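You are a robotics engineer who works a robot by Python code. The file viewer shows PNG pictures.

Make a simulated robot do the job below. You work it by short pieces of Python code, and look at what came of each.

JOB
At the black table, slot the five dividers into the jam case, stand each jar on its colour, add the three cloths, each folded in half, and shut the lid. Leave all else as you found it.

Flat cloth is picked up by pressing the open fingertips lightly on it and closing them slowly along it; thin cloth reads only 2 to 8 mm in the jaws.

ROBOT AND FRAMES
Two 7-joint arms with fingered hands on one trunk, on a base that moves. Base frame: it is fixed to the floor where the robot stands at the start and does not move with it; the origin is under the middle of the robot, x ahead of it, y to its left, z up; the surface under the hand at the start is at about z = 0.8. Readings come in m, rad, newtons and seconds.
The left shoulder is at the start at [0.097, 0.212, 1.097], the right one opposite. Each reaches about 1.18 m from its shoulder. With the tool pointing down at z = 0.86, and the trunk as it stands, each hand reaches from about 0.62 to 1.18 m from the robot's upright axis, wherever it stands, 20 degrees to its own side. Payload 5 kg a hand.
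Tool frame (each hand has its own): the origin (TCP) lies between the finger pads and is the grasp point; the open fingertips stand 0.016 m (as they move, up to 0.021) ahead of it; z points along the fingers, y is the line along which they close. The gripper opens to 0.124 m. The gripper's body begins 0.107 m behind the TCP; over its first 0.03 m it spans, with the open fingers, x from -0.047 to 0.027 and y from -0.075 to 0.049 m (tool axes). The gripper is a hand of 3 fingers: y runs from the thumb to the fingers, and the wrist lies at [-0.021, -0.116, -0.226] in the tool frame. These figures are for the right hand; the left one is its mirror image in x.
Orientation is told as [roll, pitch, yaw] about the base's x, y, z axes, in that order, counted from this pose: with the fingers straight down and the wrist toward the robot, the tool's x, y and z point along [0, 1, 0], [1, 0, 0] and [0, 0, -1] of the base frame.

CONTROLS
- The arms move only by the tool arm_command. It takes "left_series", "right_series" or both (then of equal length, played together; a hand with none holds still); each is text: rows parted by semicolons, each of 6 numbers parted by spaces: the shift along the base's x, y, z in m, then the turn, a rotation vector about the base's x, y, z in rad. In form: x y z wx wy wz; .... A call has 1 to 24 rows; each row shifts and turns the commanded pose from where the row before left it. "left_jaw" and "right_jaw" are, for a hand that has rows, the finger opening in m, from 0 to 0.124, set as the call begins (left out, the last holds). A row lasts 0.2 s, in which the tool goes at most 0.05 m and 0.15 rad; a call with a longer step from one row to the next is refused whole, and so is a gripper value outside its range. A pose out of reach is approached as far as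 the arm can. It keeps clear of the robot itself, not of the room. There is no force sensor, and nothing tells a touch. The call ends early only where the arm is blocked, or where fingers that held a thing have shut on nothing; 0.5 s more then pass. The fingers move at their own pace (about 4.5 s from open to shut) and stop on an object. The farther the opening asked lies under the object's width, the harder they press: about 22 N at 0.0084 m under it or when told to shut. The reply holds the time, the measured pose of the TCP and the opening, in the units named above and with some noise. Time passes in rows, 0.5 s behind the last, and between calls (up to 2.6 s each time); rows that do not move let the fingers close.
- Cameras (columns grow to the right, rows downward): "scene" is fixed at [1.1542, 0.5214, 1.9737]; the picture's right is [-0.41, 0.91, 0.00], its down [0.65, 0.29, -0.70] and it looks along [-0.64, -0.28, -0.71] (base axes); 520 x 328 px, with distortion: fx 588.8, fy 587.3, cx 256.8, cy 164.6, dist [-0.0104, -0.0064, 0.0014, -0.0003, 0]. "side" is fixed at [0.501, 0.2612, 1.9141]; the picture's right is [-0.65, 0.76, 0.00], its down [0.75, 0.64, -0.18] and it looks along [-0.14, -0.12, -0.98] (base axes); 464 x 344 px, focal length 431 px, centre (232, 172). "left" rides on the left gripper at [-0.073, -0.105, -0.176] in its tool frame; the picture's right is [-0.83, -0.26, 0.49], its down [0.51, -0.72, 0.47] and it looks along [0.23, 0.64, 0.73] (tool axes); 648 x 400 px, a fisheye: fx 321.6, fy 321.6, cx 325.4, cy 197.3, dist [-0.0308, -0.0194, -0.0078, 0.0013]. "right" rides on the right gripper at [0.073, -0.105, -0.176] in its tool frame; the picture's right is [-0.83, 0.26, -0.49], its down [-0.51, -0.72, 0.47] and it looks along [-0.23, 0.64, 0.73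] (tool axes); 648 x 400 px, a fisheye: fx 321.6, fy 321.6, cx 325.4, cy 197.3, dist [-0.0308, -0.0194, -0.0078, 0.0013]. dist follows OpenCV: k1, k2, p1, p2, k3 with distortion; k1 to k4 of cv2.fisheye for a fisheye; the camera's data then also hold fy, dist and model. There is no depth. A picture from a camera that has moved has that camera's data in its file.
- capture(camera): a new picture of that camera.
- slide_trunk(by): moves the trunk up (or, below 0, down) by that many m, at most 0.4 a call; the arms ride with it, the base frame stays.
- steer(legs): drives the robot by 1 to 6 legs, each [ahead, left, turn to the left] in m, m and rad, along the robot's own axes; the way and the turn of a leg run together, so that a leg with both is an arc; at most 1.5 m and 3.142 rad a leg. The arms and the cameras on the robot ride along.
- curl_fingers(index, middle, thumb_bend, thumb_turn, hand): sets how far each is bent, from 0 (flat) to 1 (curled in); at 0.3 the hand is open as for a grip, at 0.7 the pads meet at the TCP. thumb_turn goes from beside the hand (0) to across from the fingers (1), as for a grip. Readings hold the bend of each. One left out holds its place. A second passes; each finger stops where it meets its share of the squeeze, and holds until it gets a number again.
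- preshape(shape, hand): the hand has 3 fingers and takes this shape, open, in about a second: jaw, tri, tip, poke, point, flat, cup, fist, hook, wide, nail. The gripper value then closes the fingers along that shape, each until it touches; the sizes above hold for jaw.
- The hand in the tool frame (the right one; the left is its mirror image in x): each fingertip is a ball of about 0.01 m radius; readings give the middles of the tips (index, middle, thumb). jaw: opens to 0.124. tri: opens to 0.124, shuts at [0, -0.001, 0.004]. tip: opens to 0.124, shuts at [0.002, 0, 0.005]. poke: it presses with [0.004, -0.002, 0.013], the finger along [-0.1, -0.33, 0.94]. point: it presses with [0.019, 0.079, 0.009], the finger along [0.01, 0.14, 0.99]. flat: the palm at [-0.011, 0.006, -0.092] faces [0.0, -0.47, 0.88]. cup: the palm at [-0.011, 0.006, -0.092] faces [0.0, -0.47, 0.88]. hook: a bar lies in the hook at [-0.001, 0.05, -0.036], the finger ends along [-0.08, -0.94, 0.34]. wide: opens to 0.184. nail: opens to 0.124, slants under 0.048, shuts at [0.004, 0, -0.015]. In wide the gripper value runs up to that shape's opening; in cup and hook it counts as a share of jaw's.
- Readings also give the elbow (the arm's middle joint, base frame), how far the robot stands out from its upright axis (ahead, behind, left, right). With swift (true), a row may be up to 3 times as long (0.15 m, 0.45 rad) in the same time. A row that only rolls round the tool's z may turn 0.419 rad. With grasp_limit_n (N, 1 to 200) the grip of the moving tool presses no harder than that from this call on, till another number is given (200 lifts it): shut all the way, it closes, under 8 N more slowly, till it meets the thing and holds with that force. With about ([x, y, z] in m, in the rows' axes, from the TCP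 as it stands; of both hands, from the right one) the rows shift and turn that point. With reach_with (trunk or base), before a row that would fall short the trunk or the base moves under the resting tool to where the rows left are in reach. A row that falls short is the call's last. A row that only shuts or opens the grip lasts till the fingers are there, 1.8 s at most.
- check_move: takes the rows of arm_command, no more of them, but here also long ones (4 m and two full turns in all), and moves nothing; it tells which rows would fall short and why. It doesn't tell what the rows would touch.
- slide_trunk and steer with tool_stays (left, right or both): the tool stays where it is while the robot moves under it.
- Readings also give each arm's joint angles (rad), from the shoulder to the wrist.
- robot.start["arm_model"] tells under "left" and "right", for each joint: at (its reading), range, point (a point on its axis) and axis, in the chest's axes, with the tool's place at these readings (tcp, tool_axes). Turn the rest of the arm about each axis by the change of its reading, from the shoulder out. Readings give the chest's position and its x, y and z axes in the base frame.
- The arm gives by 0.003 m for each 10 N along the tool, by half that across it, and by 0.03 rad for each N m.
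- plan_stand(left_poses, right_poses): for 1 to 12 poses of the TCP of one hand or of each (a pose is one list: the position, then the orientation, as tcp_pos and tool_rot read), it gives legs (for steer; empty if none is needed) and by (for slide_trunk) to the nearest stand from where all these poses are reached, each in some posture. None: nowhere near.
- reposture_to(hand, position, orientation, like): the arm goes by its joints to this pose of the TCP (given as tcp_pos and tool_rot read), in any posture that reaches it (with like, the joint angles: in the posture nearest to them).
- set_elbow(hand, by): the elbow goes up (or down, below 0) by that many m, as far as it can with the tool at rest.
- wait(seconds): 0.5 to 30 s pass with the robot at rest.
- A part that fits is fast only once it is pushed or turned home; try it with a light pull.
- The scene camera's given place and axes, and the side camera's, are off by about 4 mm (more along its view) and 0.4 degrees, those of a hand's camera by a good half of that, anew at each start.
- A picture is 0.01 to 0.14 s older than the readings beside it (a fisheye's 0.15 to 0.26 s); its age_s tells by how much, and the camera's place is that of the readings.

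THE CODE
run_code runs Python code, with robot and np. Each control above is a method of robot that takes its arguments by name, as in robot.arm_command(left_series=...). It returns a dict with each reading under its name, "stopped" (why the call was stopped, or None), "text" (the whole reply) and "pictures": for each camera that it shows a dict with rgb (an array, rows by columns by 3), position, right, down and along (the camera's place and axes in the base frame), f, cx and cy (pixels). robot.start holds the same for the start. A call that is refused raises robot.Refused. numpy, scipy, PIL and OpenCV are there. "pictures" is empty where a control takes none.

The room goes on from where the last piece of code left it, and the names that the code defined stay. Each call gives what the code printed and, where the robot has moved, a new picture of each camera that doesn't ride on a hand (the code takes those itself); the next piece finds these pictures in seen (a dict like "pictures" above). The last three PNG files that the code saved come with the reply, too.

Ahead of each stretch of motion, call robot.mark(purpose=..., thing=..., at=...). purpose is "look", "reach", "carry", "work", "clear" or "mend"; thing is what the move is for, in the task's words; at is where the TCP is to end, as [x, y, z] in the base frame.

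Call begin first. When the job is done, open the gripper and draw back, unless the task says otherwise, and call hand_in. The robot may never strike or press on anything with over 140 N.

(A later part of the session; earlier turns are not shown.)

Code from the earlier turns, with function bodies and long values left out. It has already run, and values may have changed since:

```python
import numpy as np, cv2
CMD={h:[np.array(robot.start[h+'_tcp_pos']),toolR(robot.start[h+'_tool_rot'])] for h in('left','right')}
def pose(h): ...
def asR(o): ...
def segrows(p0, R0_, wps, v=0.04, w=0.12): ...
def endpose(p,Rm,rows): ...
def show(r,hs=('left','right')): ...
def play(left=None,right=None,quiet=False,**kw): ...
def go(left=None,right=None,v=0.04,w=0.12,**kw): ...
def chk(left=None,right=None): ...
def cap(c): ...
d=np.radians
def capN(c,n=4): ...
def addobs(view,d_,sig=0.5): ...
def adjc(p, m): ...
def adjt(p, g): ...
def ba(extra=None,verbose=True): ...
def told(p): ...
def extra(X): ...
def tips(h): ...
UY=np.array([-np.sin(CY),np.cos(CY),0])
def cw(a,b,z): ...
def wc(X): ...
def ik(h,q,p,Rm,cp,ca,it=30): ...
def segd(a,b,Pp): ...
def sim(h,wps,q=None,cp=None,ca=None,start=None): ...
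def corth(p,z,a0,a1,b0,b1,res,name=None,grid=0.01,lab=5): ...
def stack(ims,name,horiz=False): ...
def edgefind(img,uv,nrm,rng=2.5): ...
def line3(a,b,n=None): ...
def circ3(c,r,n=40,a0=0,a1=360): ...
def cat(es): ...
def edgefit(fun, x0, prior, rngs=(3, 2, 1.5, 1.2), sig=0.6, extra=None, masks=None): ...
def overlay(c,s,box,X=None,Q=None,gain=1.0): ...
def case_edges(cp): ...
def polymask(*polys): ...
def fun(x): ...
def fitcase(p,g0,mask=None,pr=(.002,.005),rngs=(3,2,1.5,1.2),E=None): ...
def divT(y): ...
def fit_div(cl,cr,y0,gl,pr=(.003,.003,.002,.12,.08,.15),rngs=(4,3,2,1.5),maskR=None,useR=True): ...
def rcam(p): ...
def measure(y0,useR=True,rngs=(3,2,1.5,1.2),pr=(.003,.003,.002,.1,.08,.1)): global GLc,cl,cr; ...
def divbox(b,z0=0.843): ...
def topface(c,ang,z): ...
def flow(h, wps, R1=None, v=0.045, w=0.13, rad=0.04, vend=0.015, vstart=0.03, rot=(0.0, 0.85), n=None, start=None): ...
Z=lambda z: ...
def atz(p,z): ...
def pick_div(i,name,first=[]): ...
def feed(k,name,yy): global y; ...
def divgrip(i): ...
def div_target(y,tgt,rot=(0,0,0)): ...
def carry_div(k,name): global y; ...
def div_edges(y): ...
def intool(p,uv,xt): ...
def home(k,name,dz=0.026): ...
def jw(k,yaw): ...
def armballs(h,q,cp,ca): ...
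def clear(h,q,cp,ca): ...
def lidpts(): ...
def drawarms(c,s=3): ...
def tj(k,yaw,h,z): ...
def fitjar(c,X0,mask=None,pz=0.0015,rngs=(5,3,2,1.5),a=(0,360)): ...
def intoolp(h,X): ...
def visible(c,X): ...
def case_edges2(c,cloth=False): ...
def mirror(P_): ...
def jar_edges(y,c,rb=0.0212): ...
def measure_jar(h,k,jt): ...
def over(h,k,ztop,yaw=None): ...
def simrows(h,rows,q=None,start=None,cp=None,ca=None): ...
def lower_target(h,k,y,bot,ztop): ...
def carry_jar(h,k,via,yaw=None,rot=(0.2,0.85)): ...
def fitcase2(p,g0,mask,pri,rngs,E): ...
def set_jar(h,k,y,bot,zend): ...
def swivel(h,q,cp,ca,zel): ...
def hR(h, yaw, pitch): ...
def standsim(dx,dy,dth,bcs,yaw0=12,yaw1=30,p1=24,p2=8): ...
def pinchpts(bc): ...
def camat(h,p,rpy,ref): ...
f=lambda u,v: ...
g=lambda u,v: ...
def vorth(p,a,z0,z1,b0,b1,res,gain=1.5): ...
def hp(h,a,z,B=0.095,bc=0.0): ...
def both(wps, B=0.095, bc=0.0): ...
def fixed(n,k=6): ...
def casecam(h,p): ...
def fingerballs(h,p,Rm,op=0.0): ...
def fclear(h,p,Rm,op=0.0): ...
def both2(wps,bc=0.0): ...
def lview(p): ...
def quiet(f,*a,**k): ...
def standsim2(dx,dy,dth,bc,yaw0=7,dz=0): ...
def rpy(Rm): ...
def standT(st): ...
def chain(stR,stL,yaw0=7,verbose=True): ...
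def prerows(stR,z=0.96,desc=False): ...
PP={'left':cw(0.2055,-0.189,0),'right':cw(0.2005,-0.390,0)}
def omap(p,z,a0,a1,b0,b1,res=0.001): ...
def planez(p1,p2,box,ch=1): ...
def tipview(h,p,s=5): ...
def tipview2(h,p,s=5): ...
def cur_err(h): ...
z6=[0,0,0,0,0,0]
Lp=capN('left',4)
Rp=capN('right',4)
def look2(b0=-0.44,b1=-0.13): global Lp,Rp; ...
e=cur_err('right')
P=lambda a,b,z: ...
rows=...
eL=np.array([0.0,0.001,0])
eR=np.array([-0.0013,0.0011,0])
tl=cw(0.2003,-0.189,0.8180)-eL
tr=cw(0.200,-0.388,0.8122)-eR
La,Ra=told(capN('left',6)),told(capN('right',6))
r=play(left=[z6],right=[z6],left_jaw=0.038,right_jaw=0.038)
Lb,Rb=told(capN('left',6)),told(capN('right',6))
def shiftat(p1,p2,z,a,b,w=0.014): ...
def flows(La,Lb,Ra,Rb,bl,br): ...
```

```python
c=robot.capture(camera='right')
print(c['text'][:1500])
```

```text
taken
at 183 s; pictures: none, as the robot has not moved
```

```python
robot.mark(purpose='mend',thing='red cloth',at=list(map(float,tr)))
r=go(left=[(CMD['left'][0]+[0,0,0.004],hR('left',7,-0.6),1)],right=[(CMD['right'][0]+[0,0,0.004],hR('right',7,0.6),1)],quiet=True)
tl=cw(0.1995,-0.189,0.8165)-eL; tr=cw(0.2003,-0.388,0.8108)-eR
r=go(left=[(atz(tl,0.8235),None,2),(tl,None,2)],right=[(atz(tr,0.817),None,2),(tr,None,2)],left_jaw=0.046,right_jaw=0.046)
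def ft(r,h): return np.array(r[h+'_fingertips'])
for h in PP: print(h,np.round(wc(pose(h)[0]),4),ft(r,h).tolist(),r[h+'_bend'])
La,Ra=told(capN('left',6)),told(capN('right',6))
look2()
```

```text
t 185.5 stopped None
left [0.9036, 0.0444, 0.8193] [0.003, -0.009, -0.023] gap 0.047 elbow [0.532, 0.3311, 1.2921] q [-0.922, 2.473, 0.84, 1.574, 0.911, -0.686, 1.463]
right [0.9261, -0.1533, 0.8134] [-0.002, 0.005, 0.225] gap 0.044 elbow [0.5288, -0.479, 1.2212] q [2.023, 0.293, -2.019, 1.272, 1.107, -0.682, 1.009]
  err [ 0.1 -0.1  2.8] [ 0.002  0.001 -0.   ]
  err [0.8 0.2 2.6] [-0.002 -0.006  0.003]
left [ 0.1995 -0.1902  0.8193] [[-0.0085, 0.0332, 0.0055], [0.0153, 0.0336, 0.005], [0.0005, -0.0337, 0.0028]] [0.55, 0.55, 0.54, 1.0]
right [ 0.2023 -0.3891  0.8134] [[0.0082, 0.0323, 0.0056], [-0.016, 0.0323, 0.0047], [-0.0003, -0.0334, 0.0039]] [0.56, 0.56, 0.56, 1.0]
at 186 s; pictures: scene, side, b.png, a.png
```

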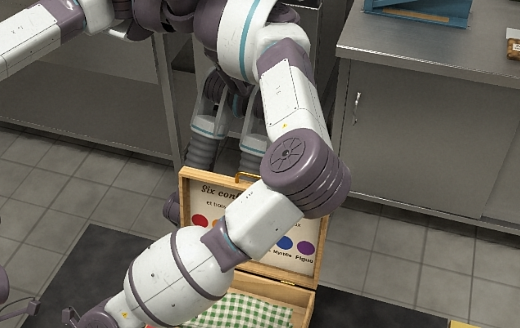

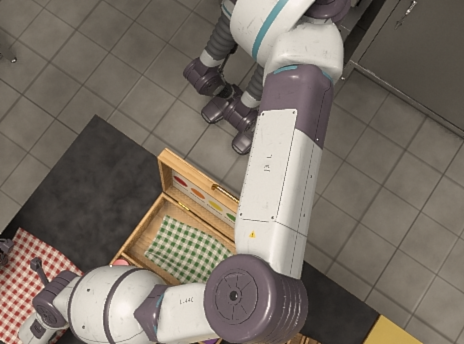

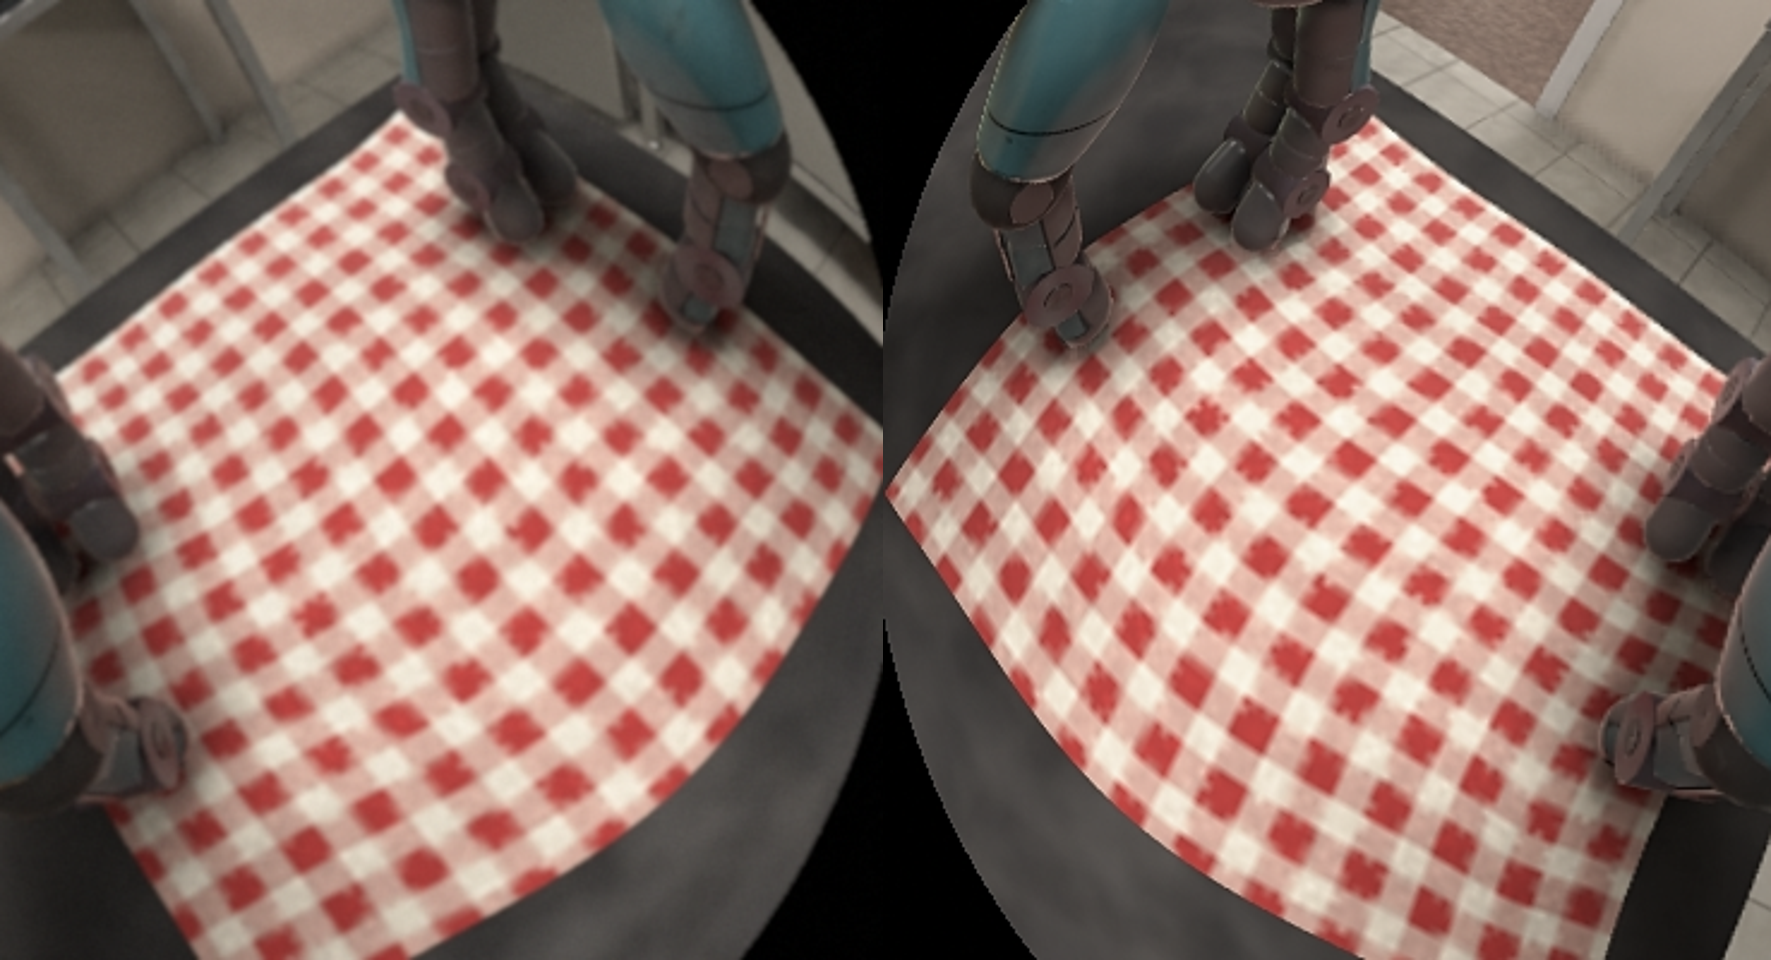

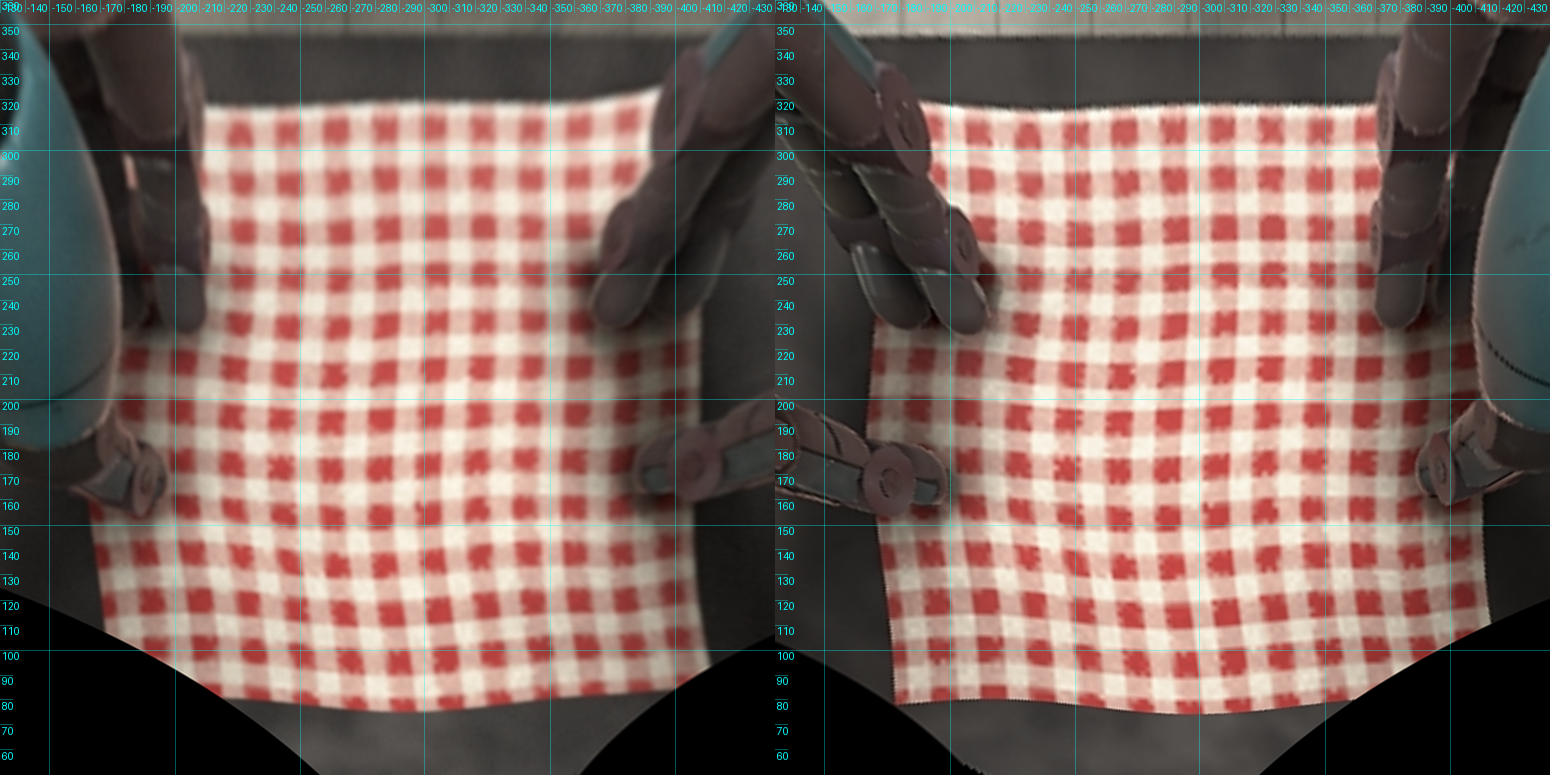

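```python
robot.mark(purpose='work',thing='red cloth',at=list(map(float,tr)))
def closemon(nmax=5,first=True):
    global r
    adj={'left':0,'right':0}; pics=[]
    for k in range(nmax):
        rows={h:[[0,0,-0.0001 if k==0 else 0]+list(d(adj[h])*UY)] for h in adj}
        kw=dict(left_jaw=0.0,right_jaw=0.0,grasp_limit_n=12) if (k==0 and first) else {}
        r=play(left=rows['left'],right=rows['right'],quiet=True,**kw); done=True
        for h in adj:
            f=ft(r,h); yf=f[:2,1].mean(); yt=-f[2,1]; adj[h]=0
            if yf-yt>0.007: adj[h]=-0.5
            if yt-yf>0.007: adj[h]=0.5
            print(k,h,'z%.4f'%r[h+'_tcp_pos'][2],'pitch',r[h+'_tool_rot'][1],'gap',r[h+'_finger_gap'],f[:,1:].tolist(),'adj',adj[h])
            if yf+yt>0.017: done=False
        pics.append((cap('left'),cap('right')))
        if done or r['stopped']: break
    return pics
pics=closemon()
look2()
```

```text
0 left z0.8211 pitch -0.005 gap 0.0 [[-0.0003, 0.0036], [0.003, 0.0061], [-0.0151, 0.0058]] adj 0.5
0 right z0.8140 pitch 0.01 gap 0.0 [[0.0024, 0.0039], [0.0007, 0.0046], [-0.0108, 0.0049]] adj 0.5
at 189 s; pictures: scene, side, b.png, a.png
```

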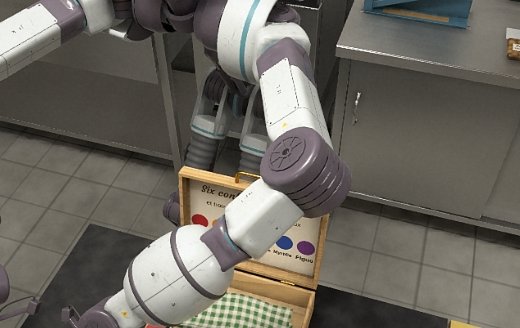

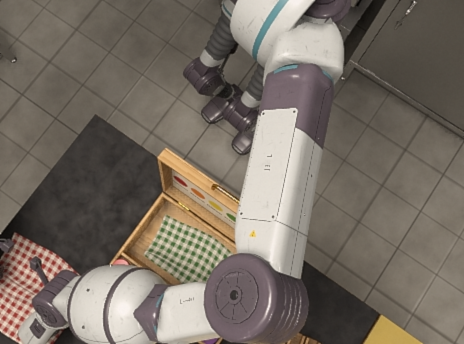

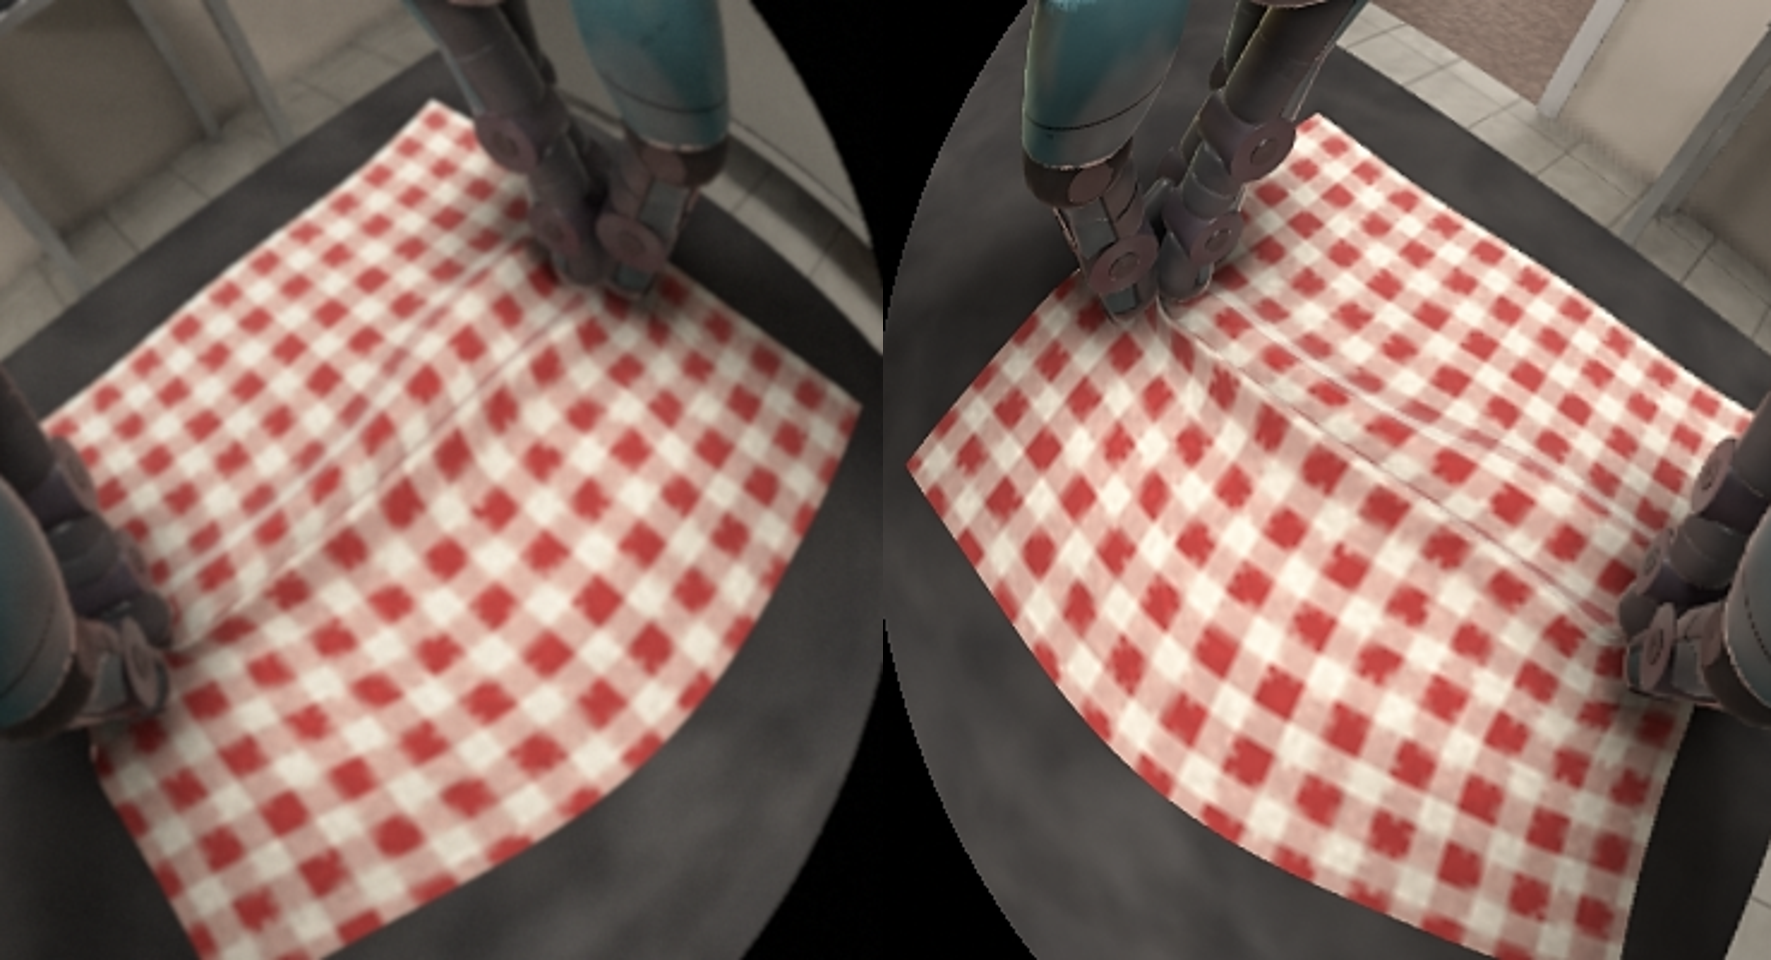

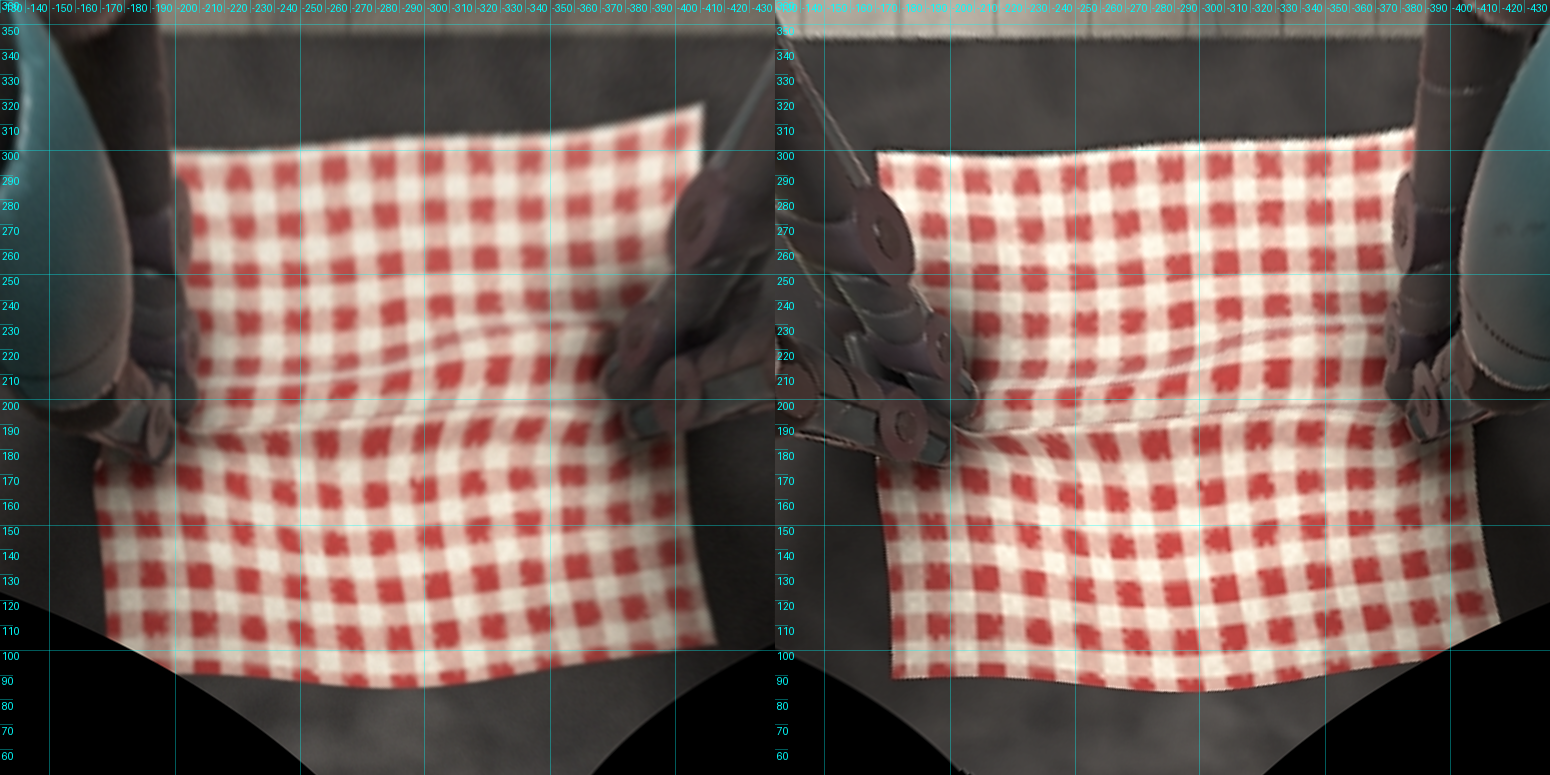

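```python
robot.mark(purpose='work',thing='red cloth (fold)',at=list(map(float,atz(CMD['left'][0],1.05))))
r=go(left=[(atz(CMD['left'][0],0.828),None,2),(atz(CMD['left'][0],0.86),None,2)],right=[(atz(CMD['right'][0],0.822),None,2),(atz(CMD['right'][0],0.854),None,2)])
for h in PP: print(h,np.round(wc(pose(h)[0]),4),ft(r,h).tolist(),r[h+'_bend'])
Lp=capN('left',4);Rp=capN('right',4)
stack([overlay(Lp,2.4,(280,0,648,400)),overlay(Rp,2.4,(0,0,370,400))],'b.png',True)
```

```text
t 189.9 stopped None
left [0.9037, 0.0451, 0.8602] [0.002, -0.01, -0.023] gap 0.0 elbow [0.5241, 0.3389, 1.3169] q [-0.852, 2.456, 0.834, 1.613, 0.976, -0.71, 1.415]
right [0.9254, -0.1536, 0.8543] [-0.002, 0.009, 0.225] gap 0.0 elbow [0.527, -0.4869, 1.248] q [2.079, 0.311, -2.009, 1.312, 1.157, -0.719, 0.986]
  err [0.2 0.6 0.2] [ 0.001  0.    -0.   ]
  err [ 0.1 -0.1  0.3] [-0.003 -0.002  0.003]
left [ 0.1997 -0.1895  0.8602] [[-0.0088, 0.0053, 0.0047], [0.0153, 0.0048, 0.005], [0.0022, -0.0094, 0.0039]] [0.7, 0.71, 0.7, 1.0]
right [ 0.2015 -0.3893  0.8543] [[0.008, 0.0031, 0.0044], [-0.0158, 0.0024, 0.0041], [-0.0001, -0.0108, 0.0049]] [0.7, 0.72, 0.7, 1.0]
at 190 s; pictures: scene, side, b.png
```

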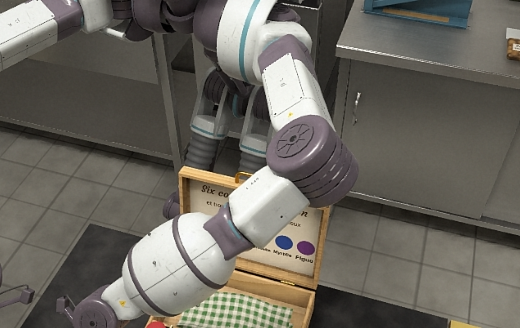

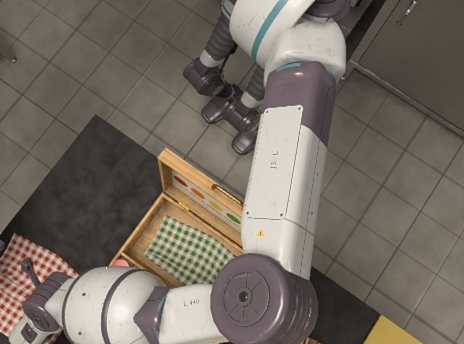

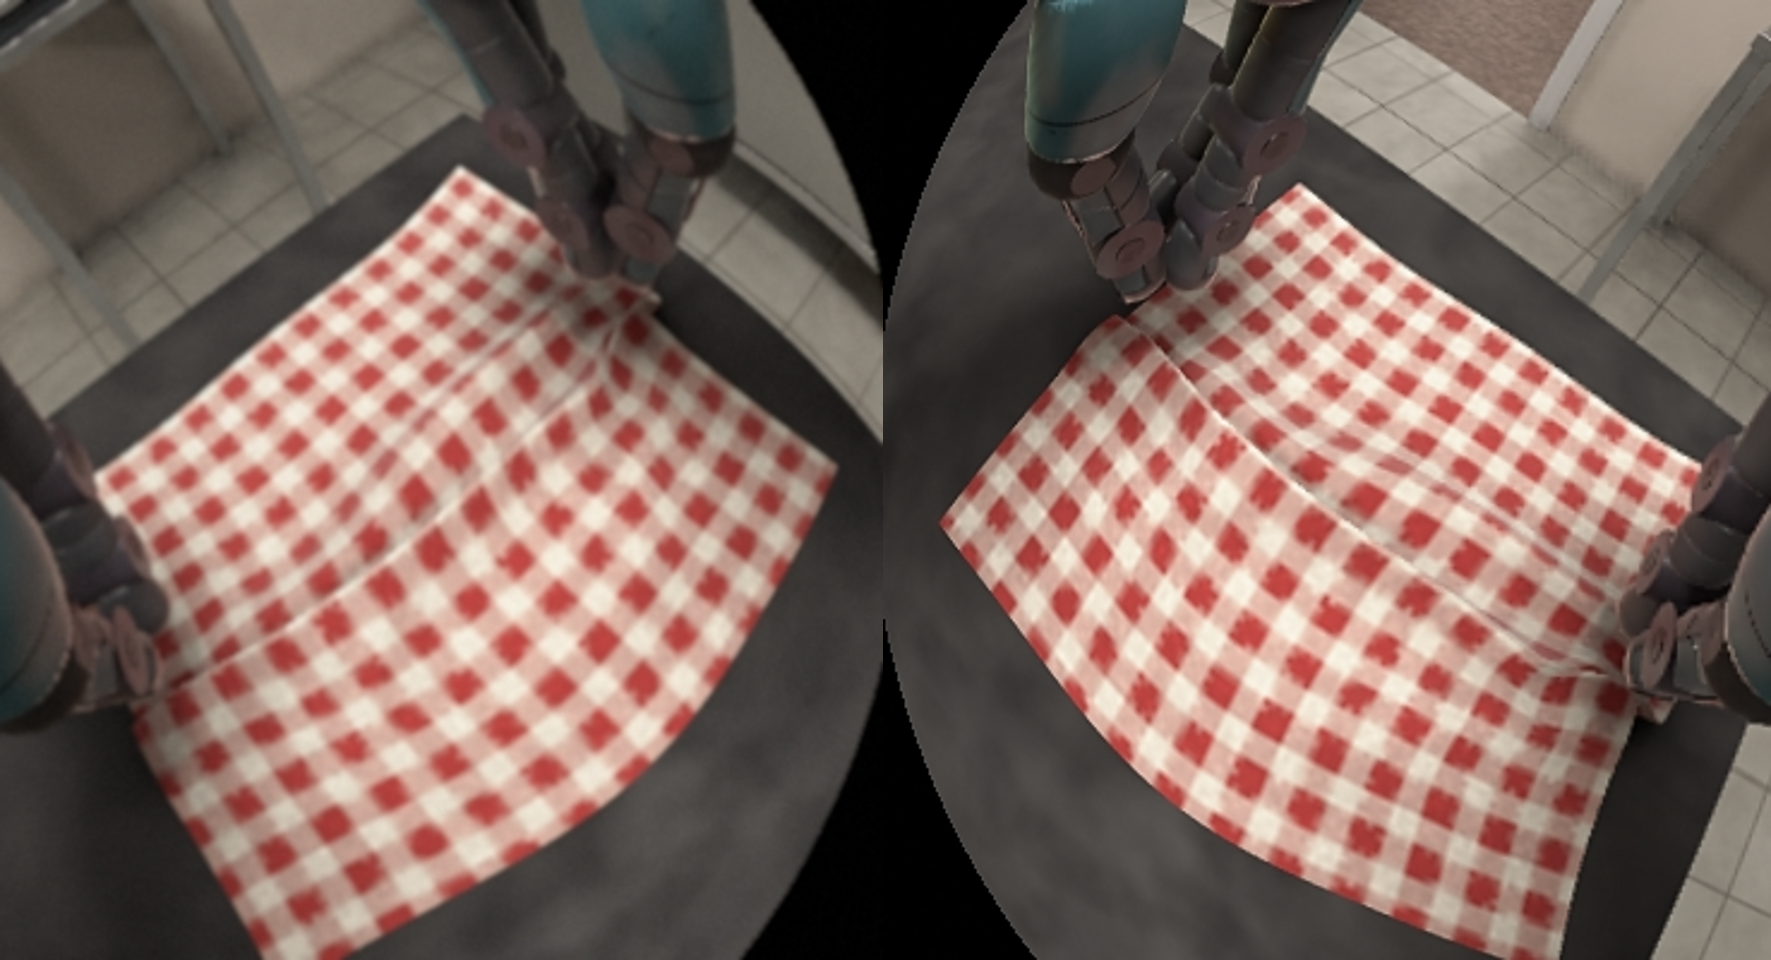

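```python
Lp=capN('left',8);Rp=capN('right',8)
stack([overlay(Lp,6,(480,60,620,180),gain=1.5),overlay(Rp,6,(40,70,190,190),gain=1.5)],'b.png',True)
I1=corth(told(Lp),0.806,0.05,0.36,-0.44,-0.13,0.0004); I2=corth(told(Rp),0.801,0.05,0.36,-0.44,-0.13,0.0004)
stack([I1,I2],'a.png',True)
```

```text
at 192 s; pictures: b.png, a.png
```

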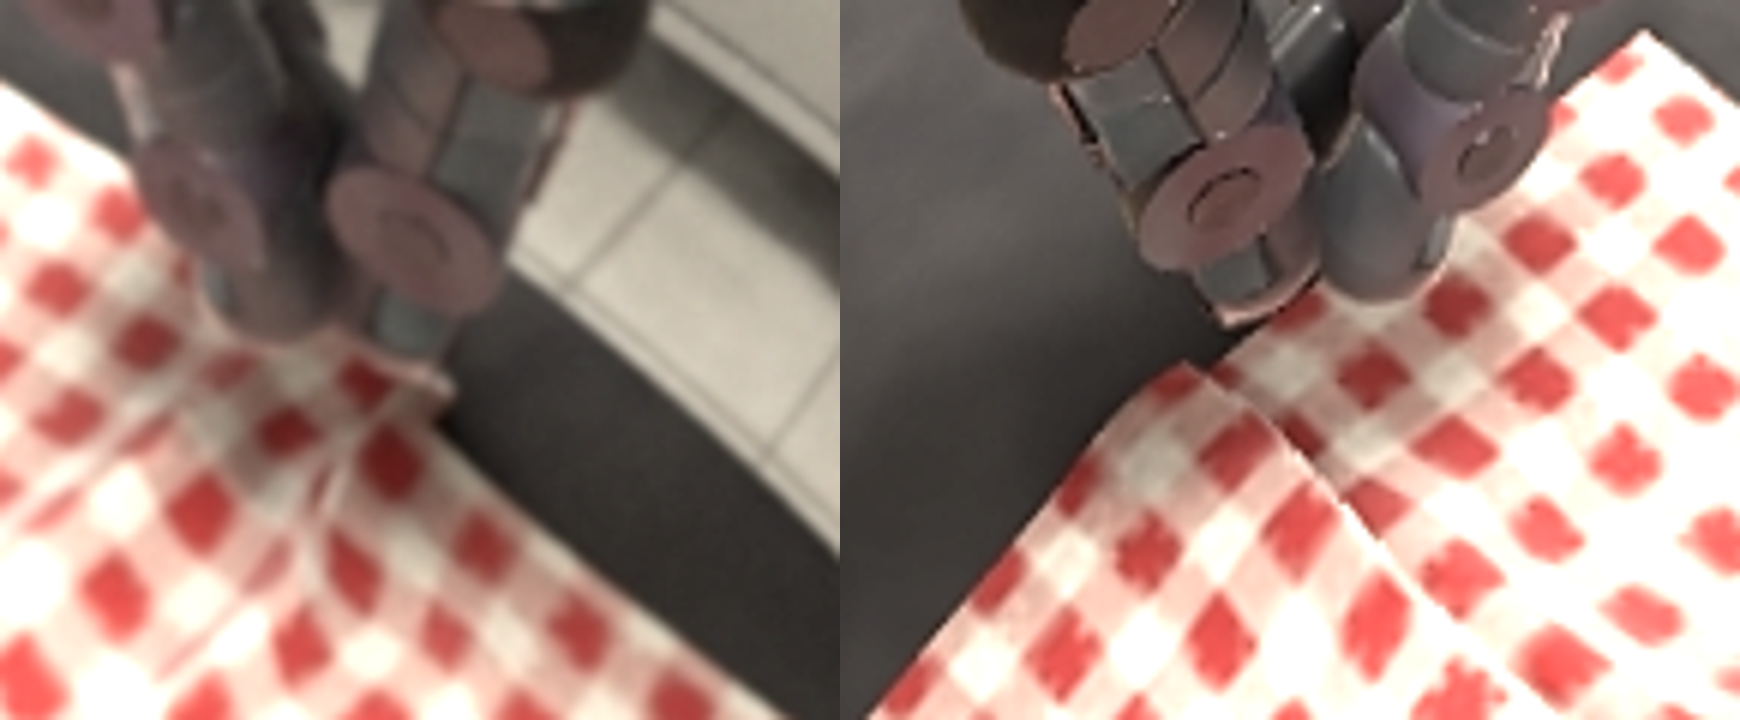

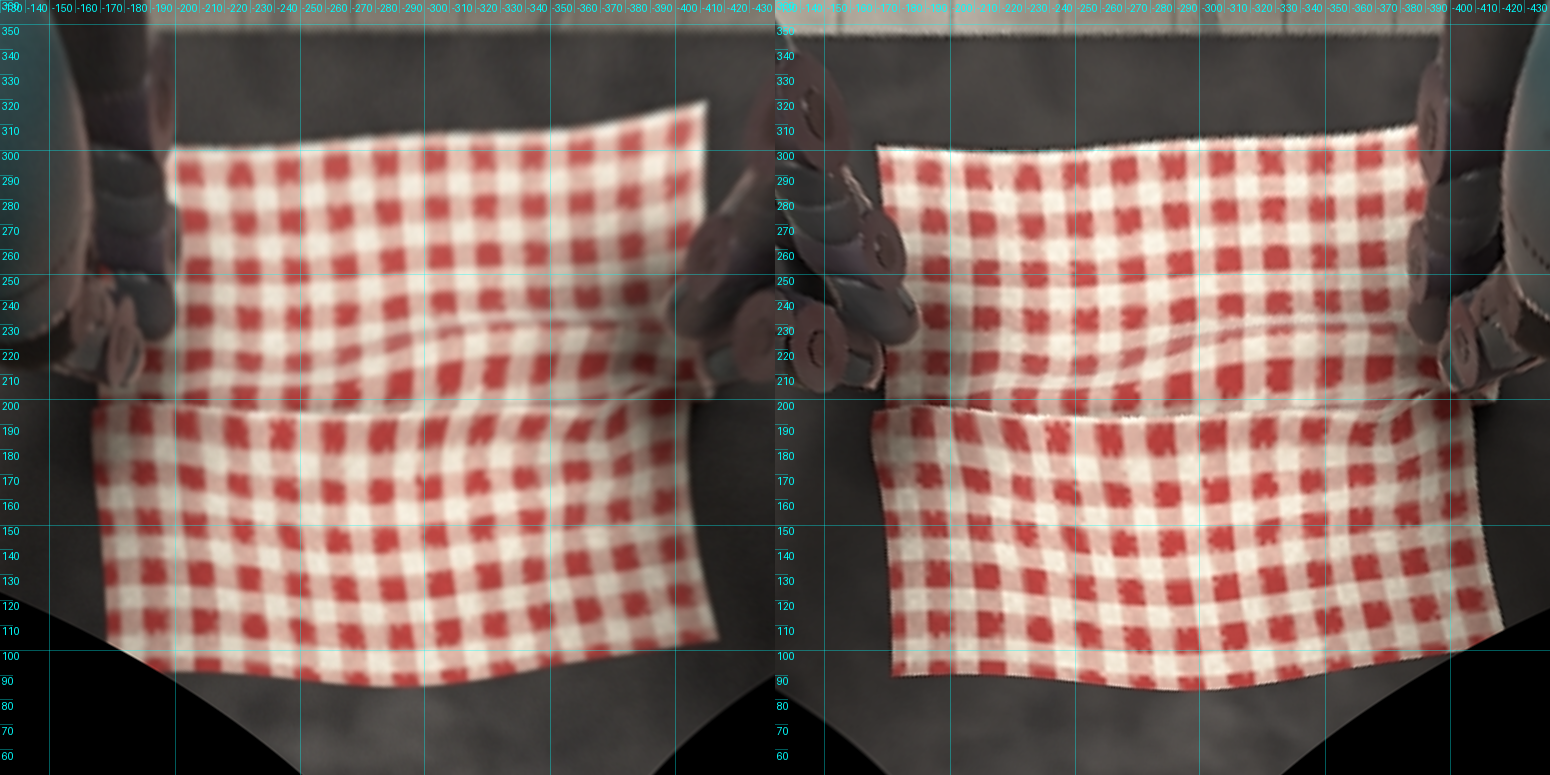

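```python
tl=cw(0.1925,-0.192,0.8168)-[0,0.0003,0]; tr=cw(0.2035,-0.386,0.8110)
robot.mark(purpose='mend',thing='red cloth',at=list(map(float,tl)))
r=go(left=[(atz(tl,0.856),hR('left',7,-0.5),4),(atz(tl,0.852),None,4),(atz(tl,0.826),None,2),(tl,None,2)],
     right=[(atz(tr,0.852),hR('right',7,0.8),4),(atz(tr,0.848),None,4),(atz(tr,0.820),None,2),(tr,None,2)],left_jaw=0.05,right_jaw=0.05)
for h in PP: print(h,np.round(wc(pose(h)[0]),4),ft(r,h).tolist(),r[h+'_bend'])
look2()
```

```text
t 195.1 stopped None
left [0.8965, 0.0412, 0.8192] [0.002, -0.009, -0.021] gap 0.0488 elbow [0.5313, 0.3319, 1.293] q [-0.916, 2.471, 0.836, 1.597, 0.894, -0.696, 1.487]
right [0.9274, -0.1505, 0.8134] [0.0, 0.005, 0.223] gap 0.0511 elbow [0.5299, -0.4761, 1.2221] q [2.023, 0.286, -2.023, 1.264, 1.112, -0.681, 1.011]
  err [-0.3 -0.4  2.4] [ 0.001 -0.     0.002]
  err [ 0.4 -0.4  2.4] [ 0.    -0.009  0.001]
left [ 0.1921 -0.1926  0.8192] [[-0.0097, 0.0343, 0.005], [0.0153, 0.0348, 0.005], [0.0007, -0.0353, 0.0035]] [0.54, 0.54, 0.55, 1.0]
right [ 0.2038 -0.3865  0.8134] [[0.0094, 0.0351, 0.0056], [-0.017, 0.034, 0.0047], [0.0003, -0.036, 0.0026]] [0.54, 0.54, 0.53, 1.0]
at 195 s; pictures: scene, side, b.png, a.png
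```

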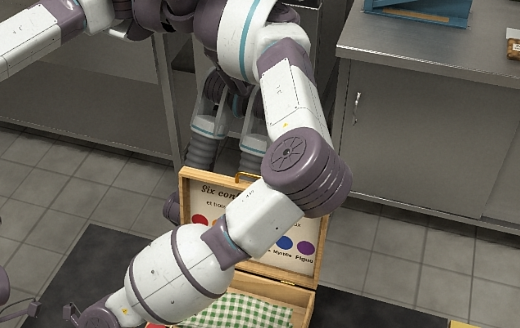

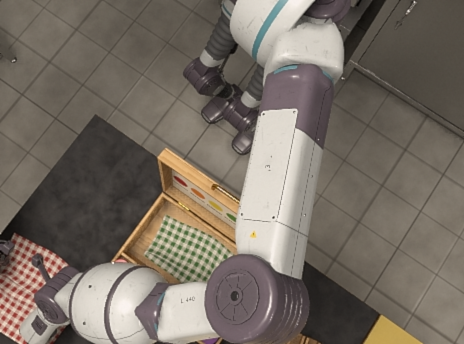

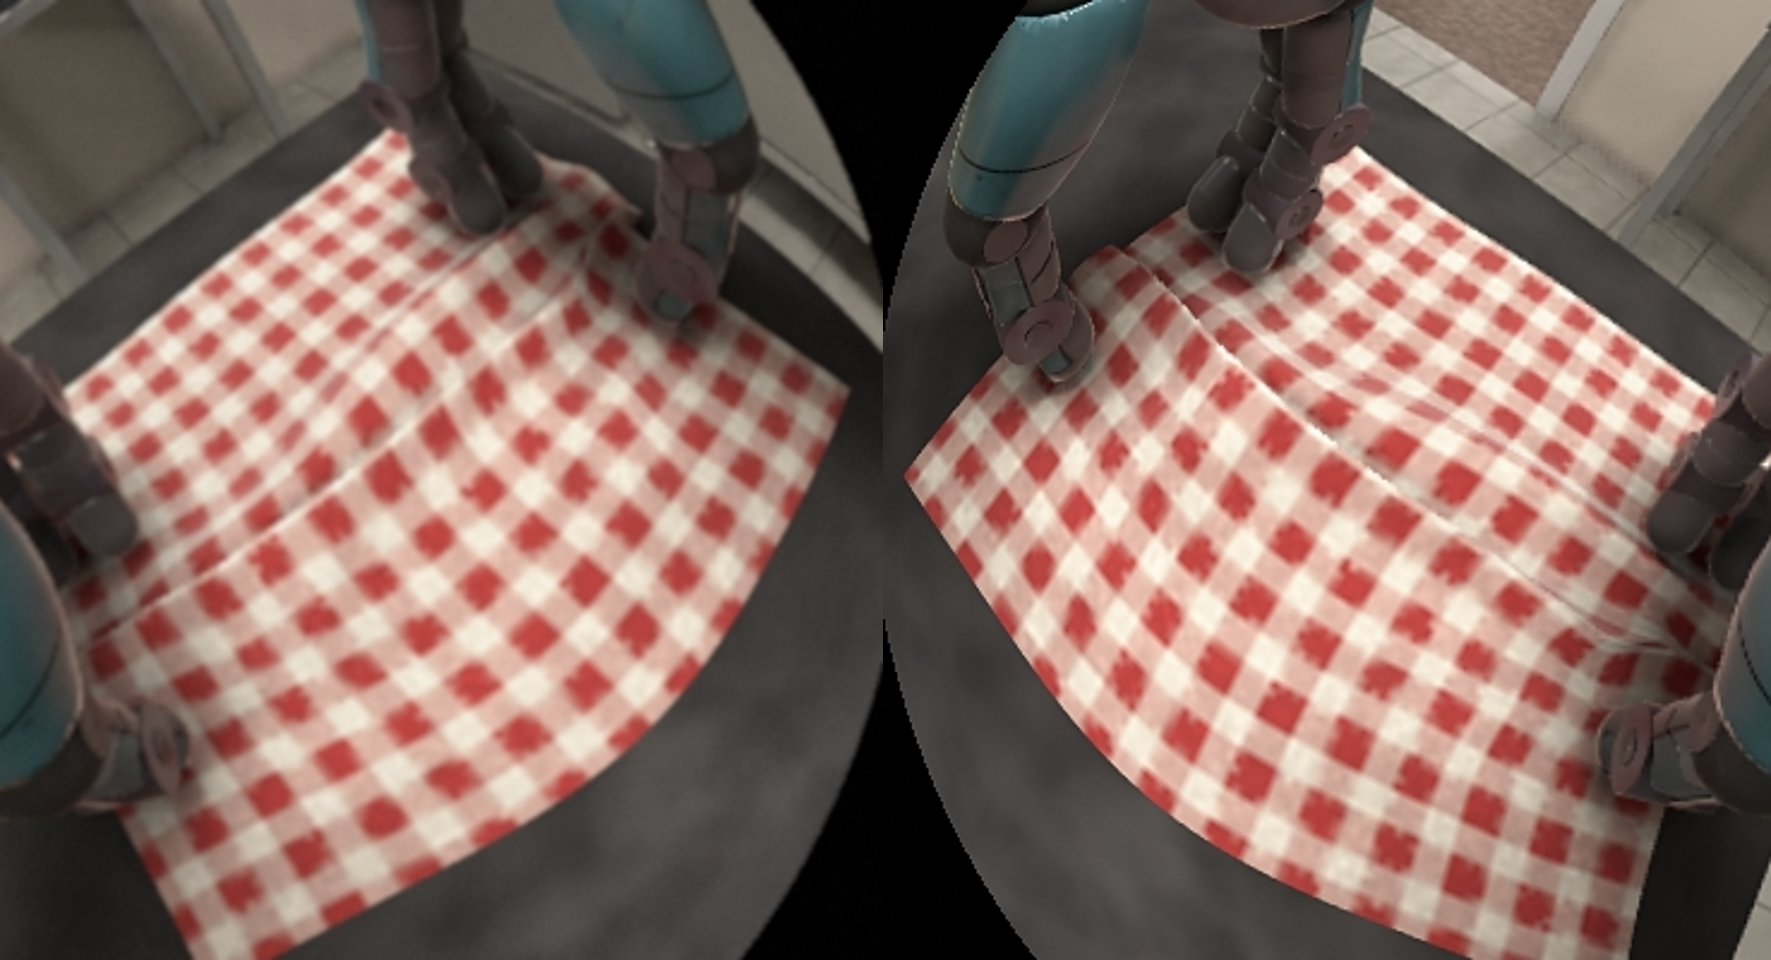

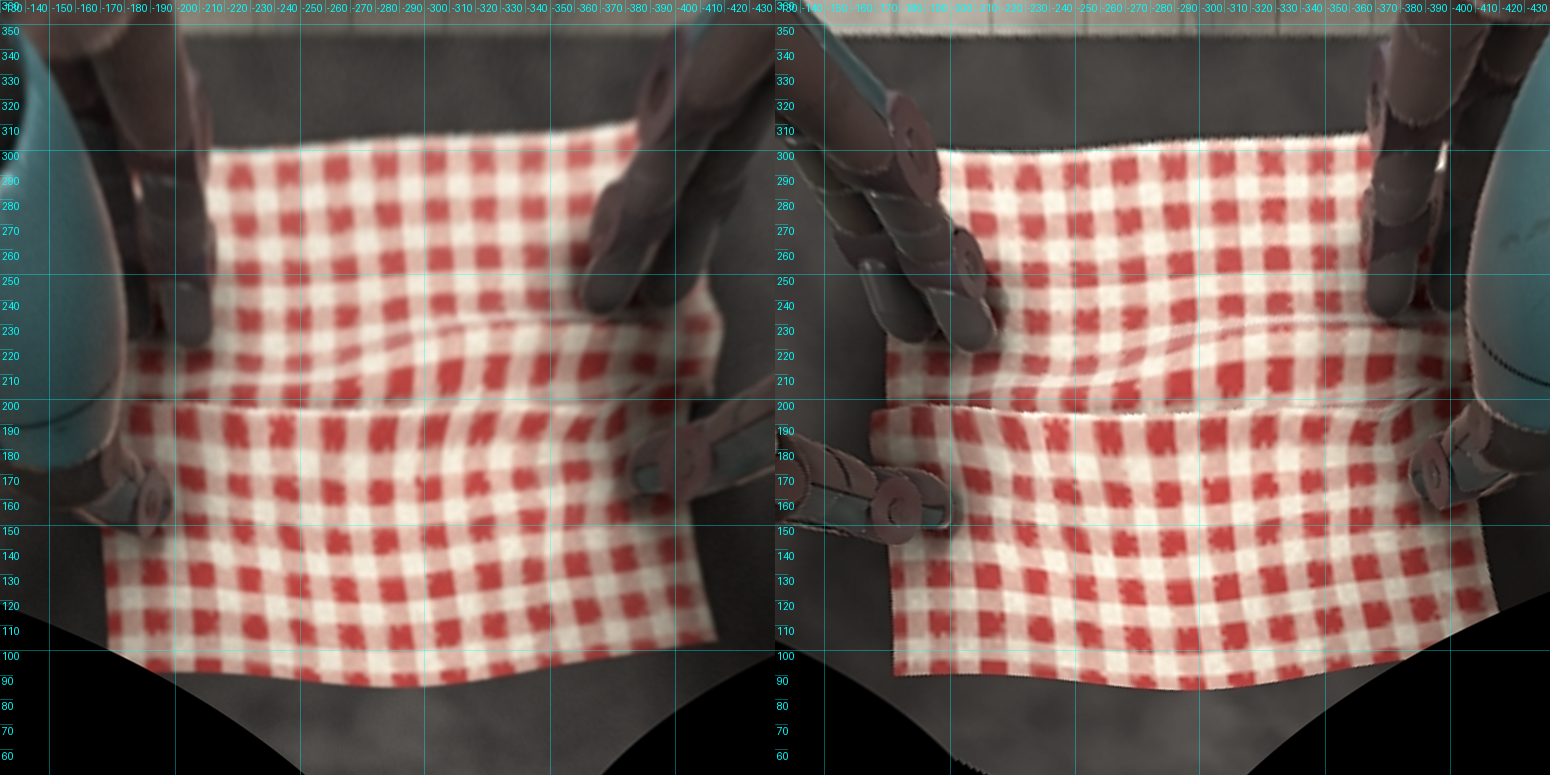

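```python
robot.mark(purpose='work',thing='red cloth',at=list(map(float,tr)))
r=play(left=[z6],right=[z6],left_jaw=0.0,right_jaw=0.0,grasp_limit_n=14)
for h in PP: print(h,np.round(wc(pose(h)[0]),4),ft(r,h).tolist(),r[h+'_bend'])
look2()
```

```text
t 198.4 stopped None
left [0.8973, 0.0416, 0.818] [0.002, -0.011, -0.021] gap 0.007 elbow [0.531, 0.3319, 1.292] q [-0.918, 2.471, 0.836, 1.595, 0.89, -0.695, 1.489]
right [0.9283, -0.1493, 0.815] [-0.003, 0.005, 0.227] gap 0.0 elbow [0.5311, -0.4752, 1.223] q [2.026, 0.284, -2.023, 1.262, 1.115, -0.682, 1.004]
  err [0.5 0.  1.2] [ 0.001 -0.002  0.002]
  err [1.3 0.8 4. ] [-0.003 -0.01   0.005]
left [ 0.193  -0.1923  0.818 ] [[-0.0081, 0.0082, 0.003], [0.0163, -0.0005, 0.0038], [-0.0018, -0.0144, 0.0009]] [0.71, 0.72, 0.64, 1.0]
right [ 0.2048 -0.3853  0.815 ] [[0.0079, 0.0115, 0.0032], [-0.015, 0.0063, 0.0053], [0.0011, -0.0098, 0.0037]] [0.7, 0.7, 0.7, 1.0]
at 198 s; pictures: scene, side, b.png, a.png
```

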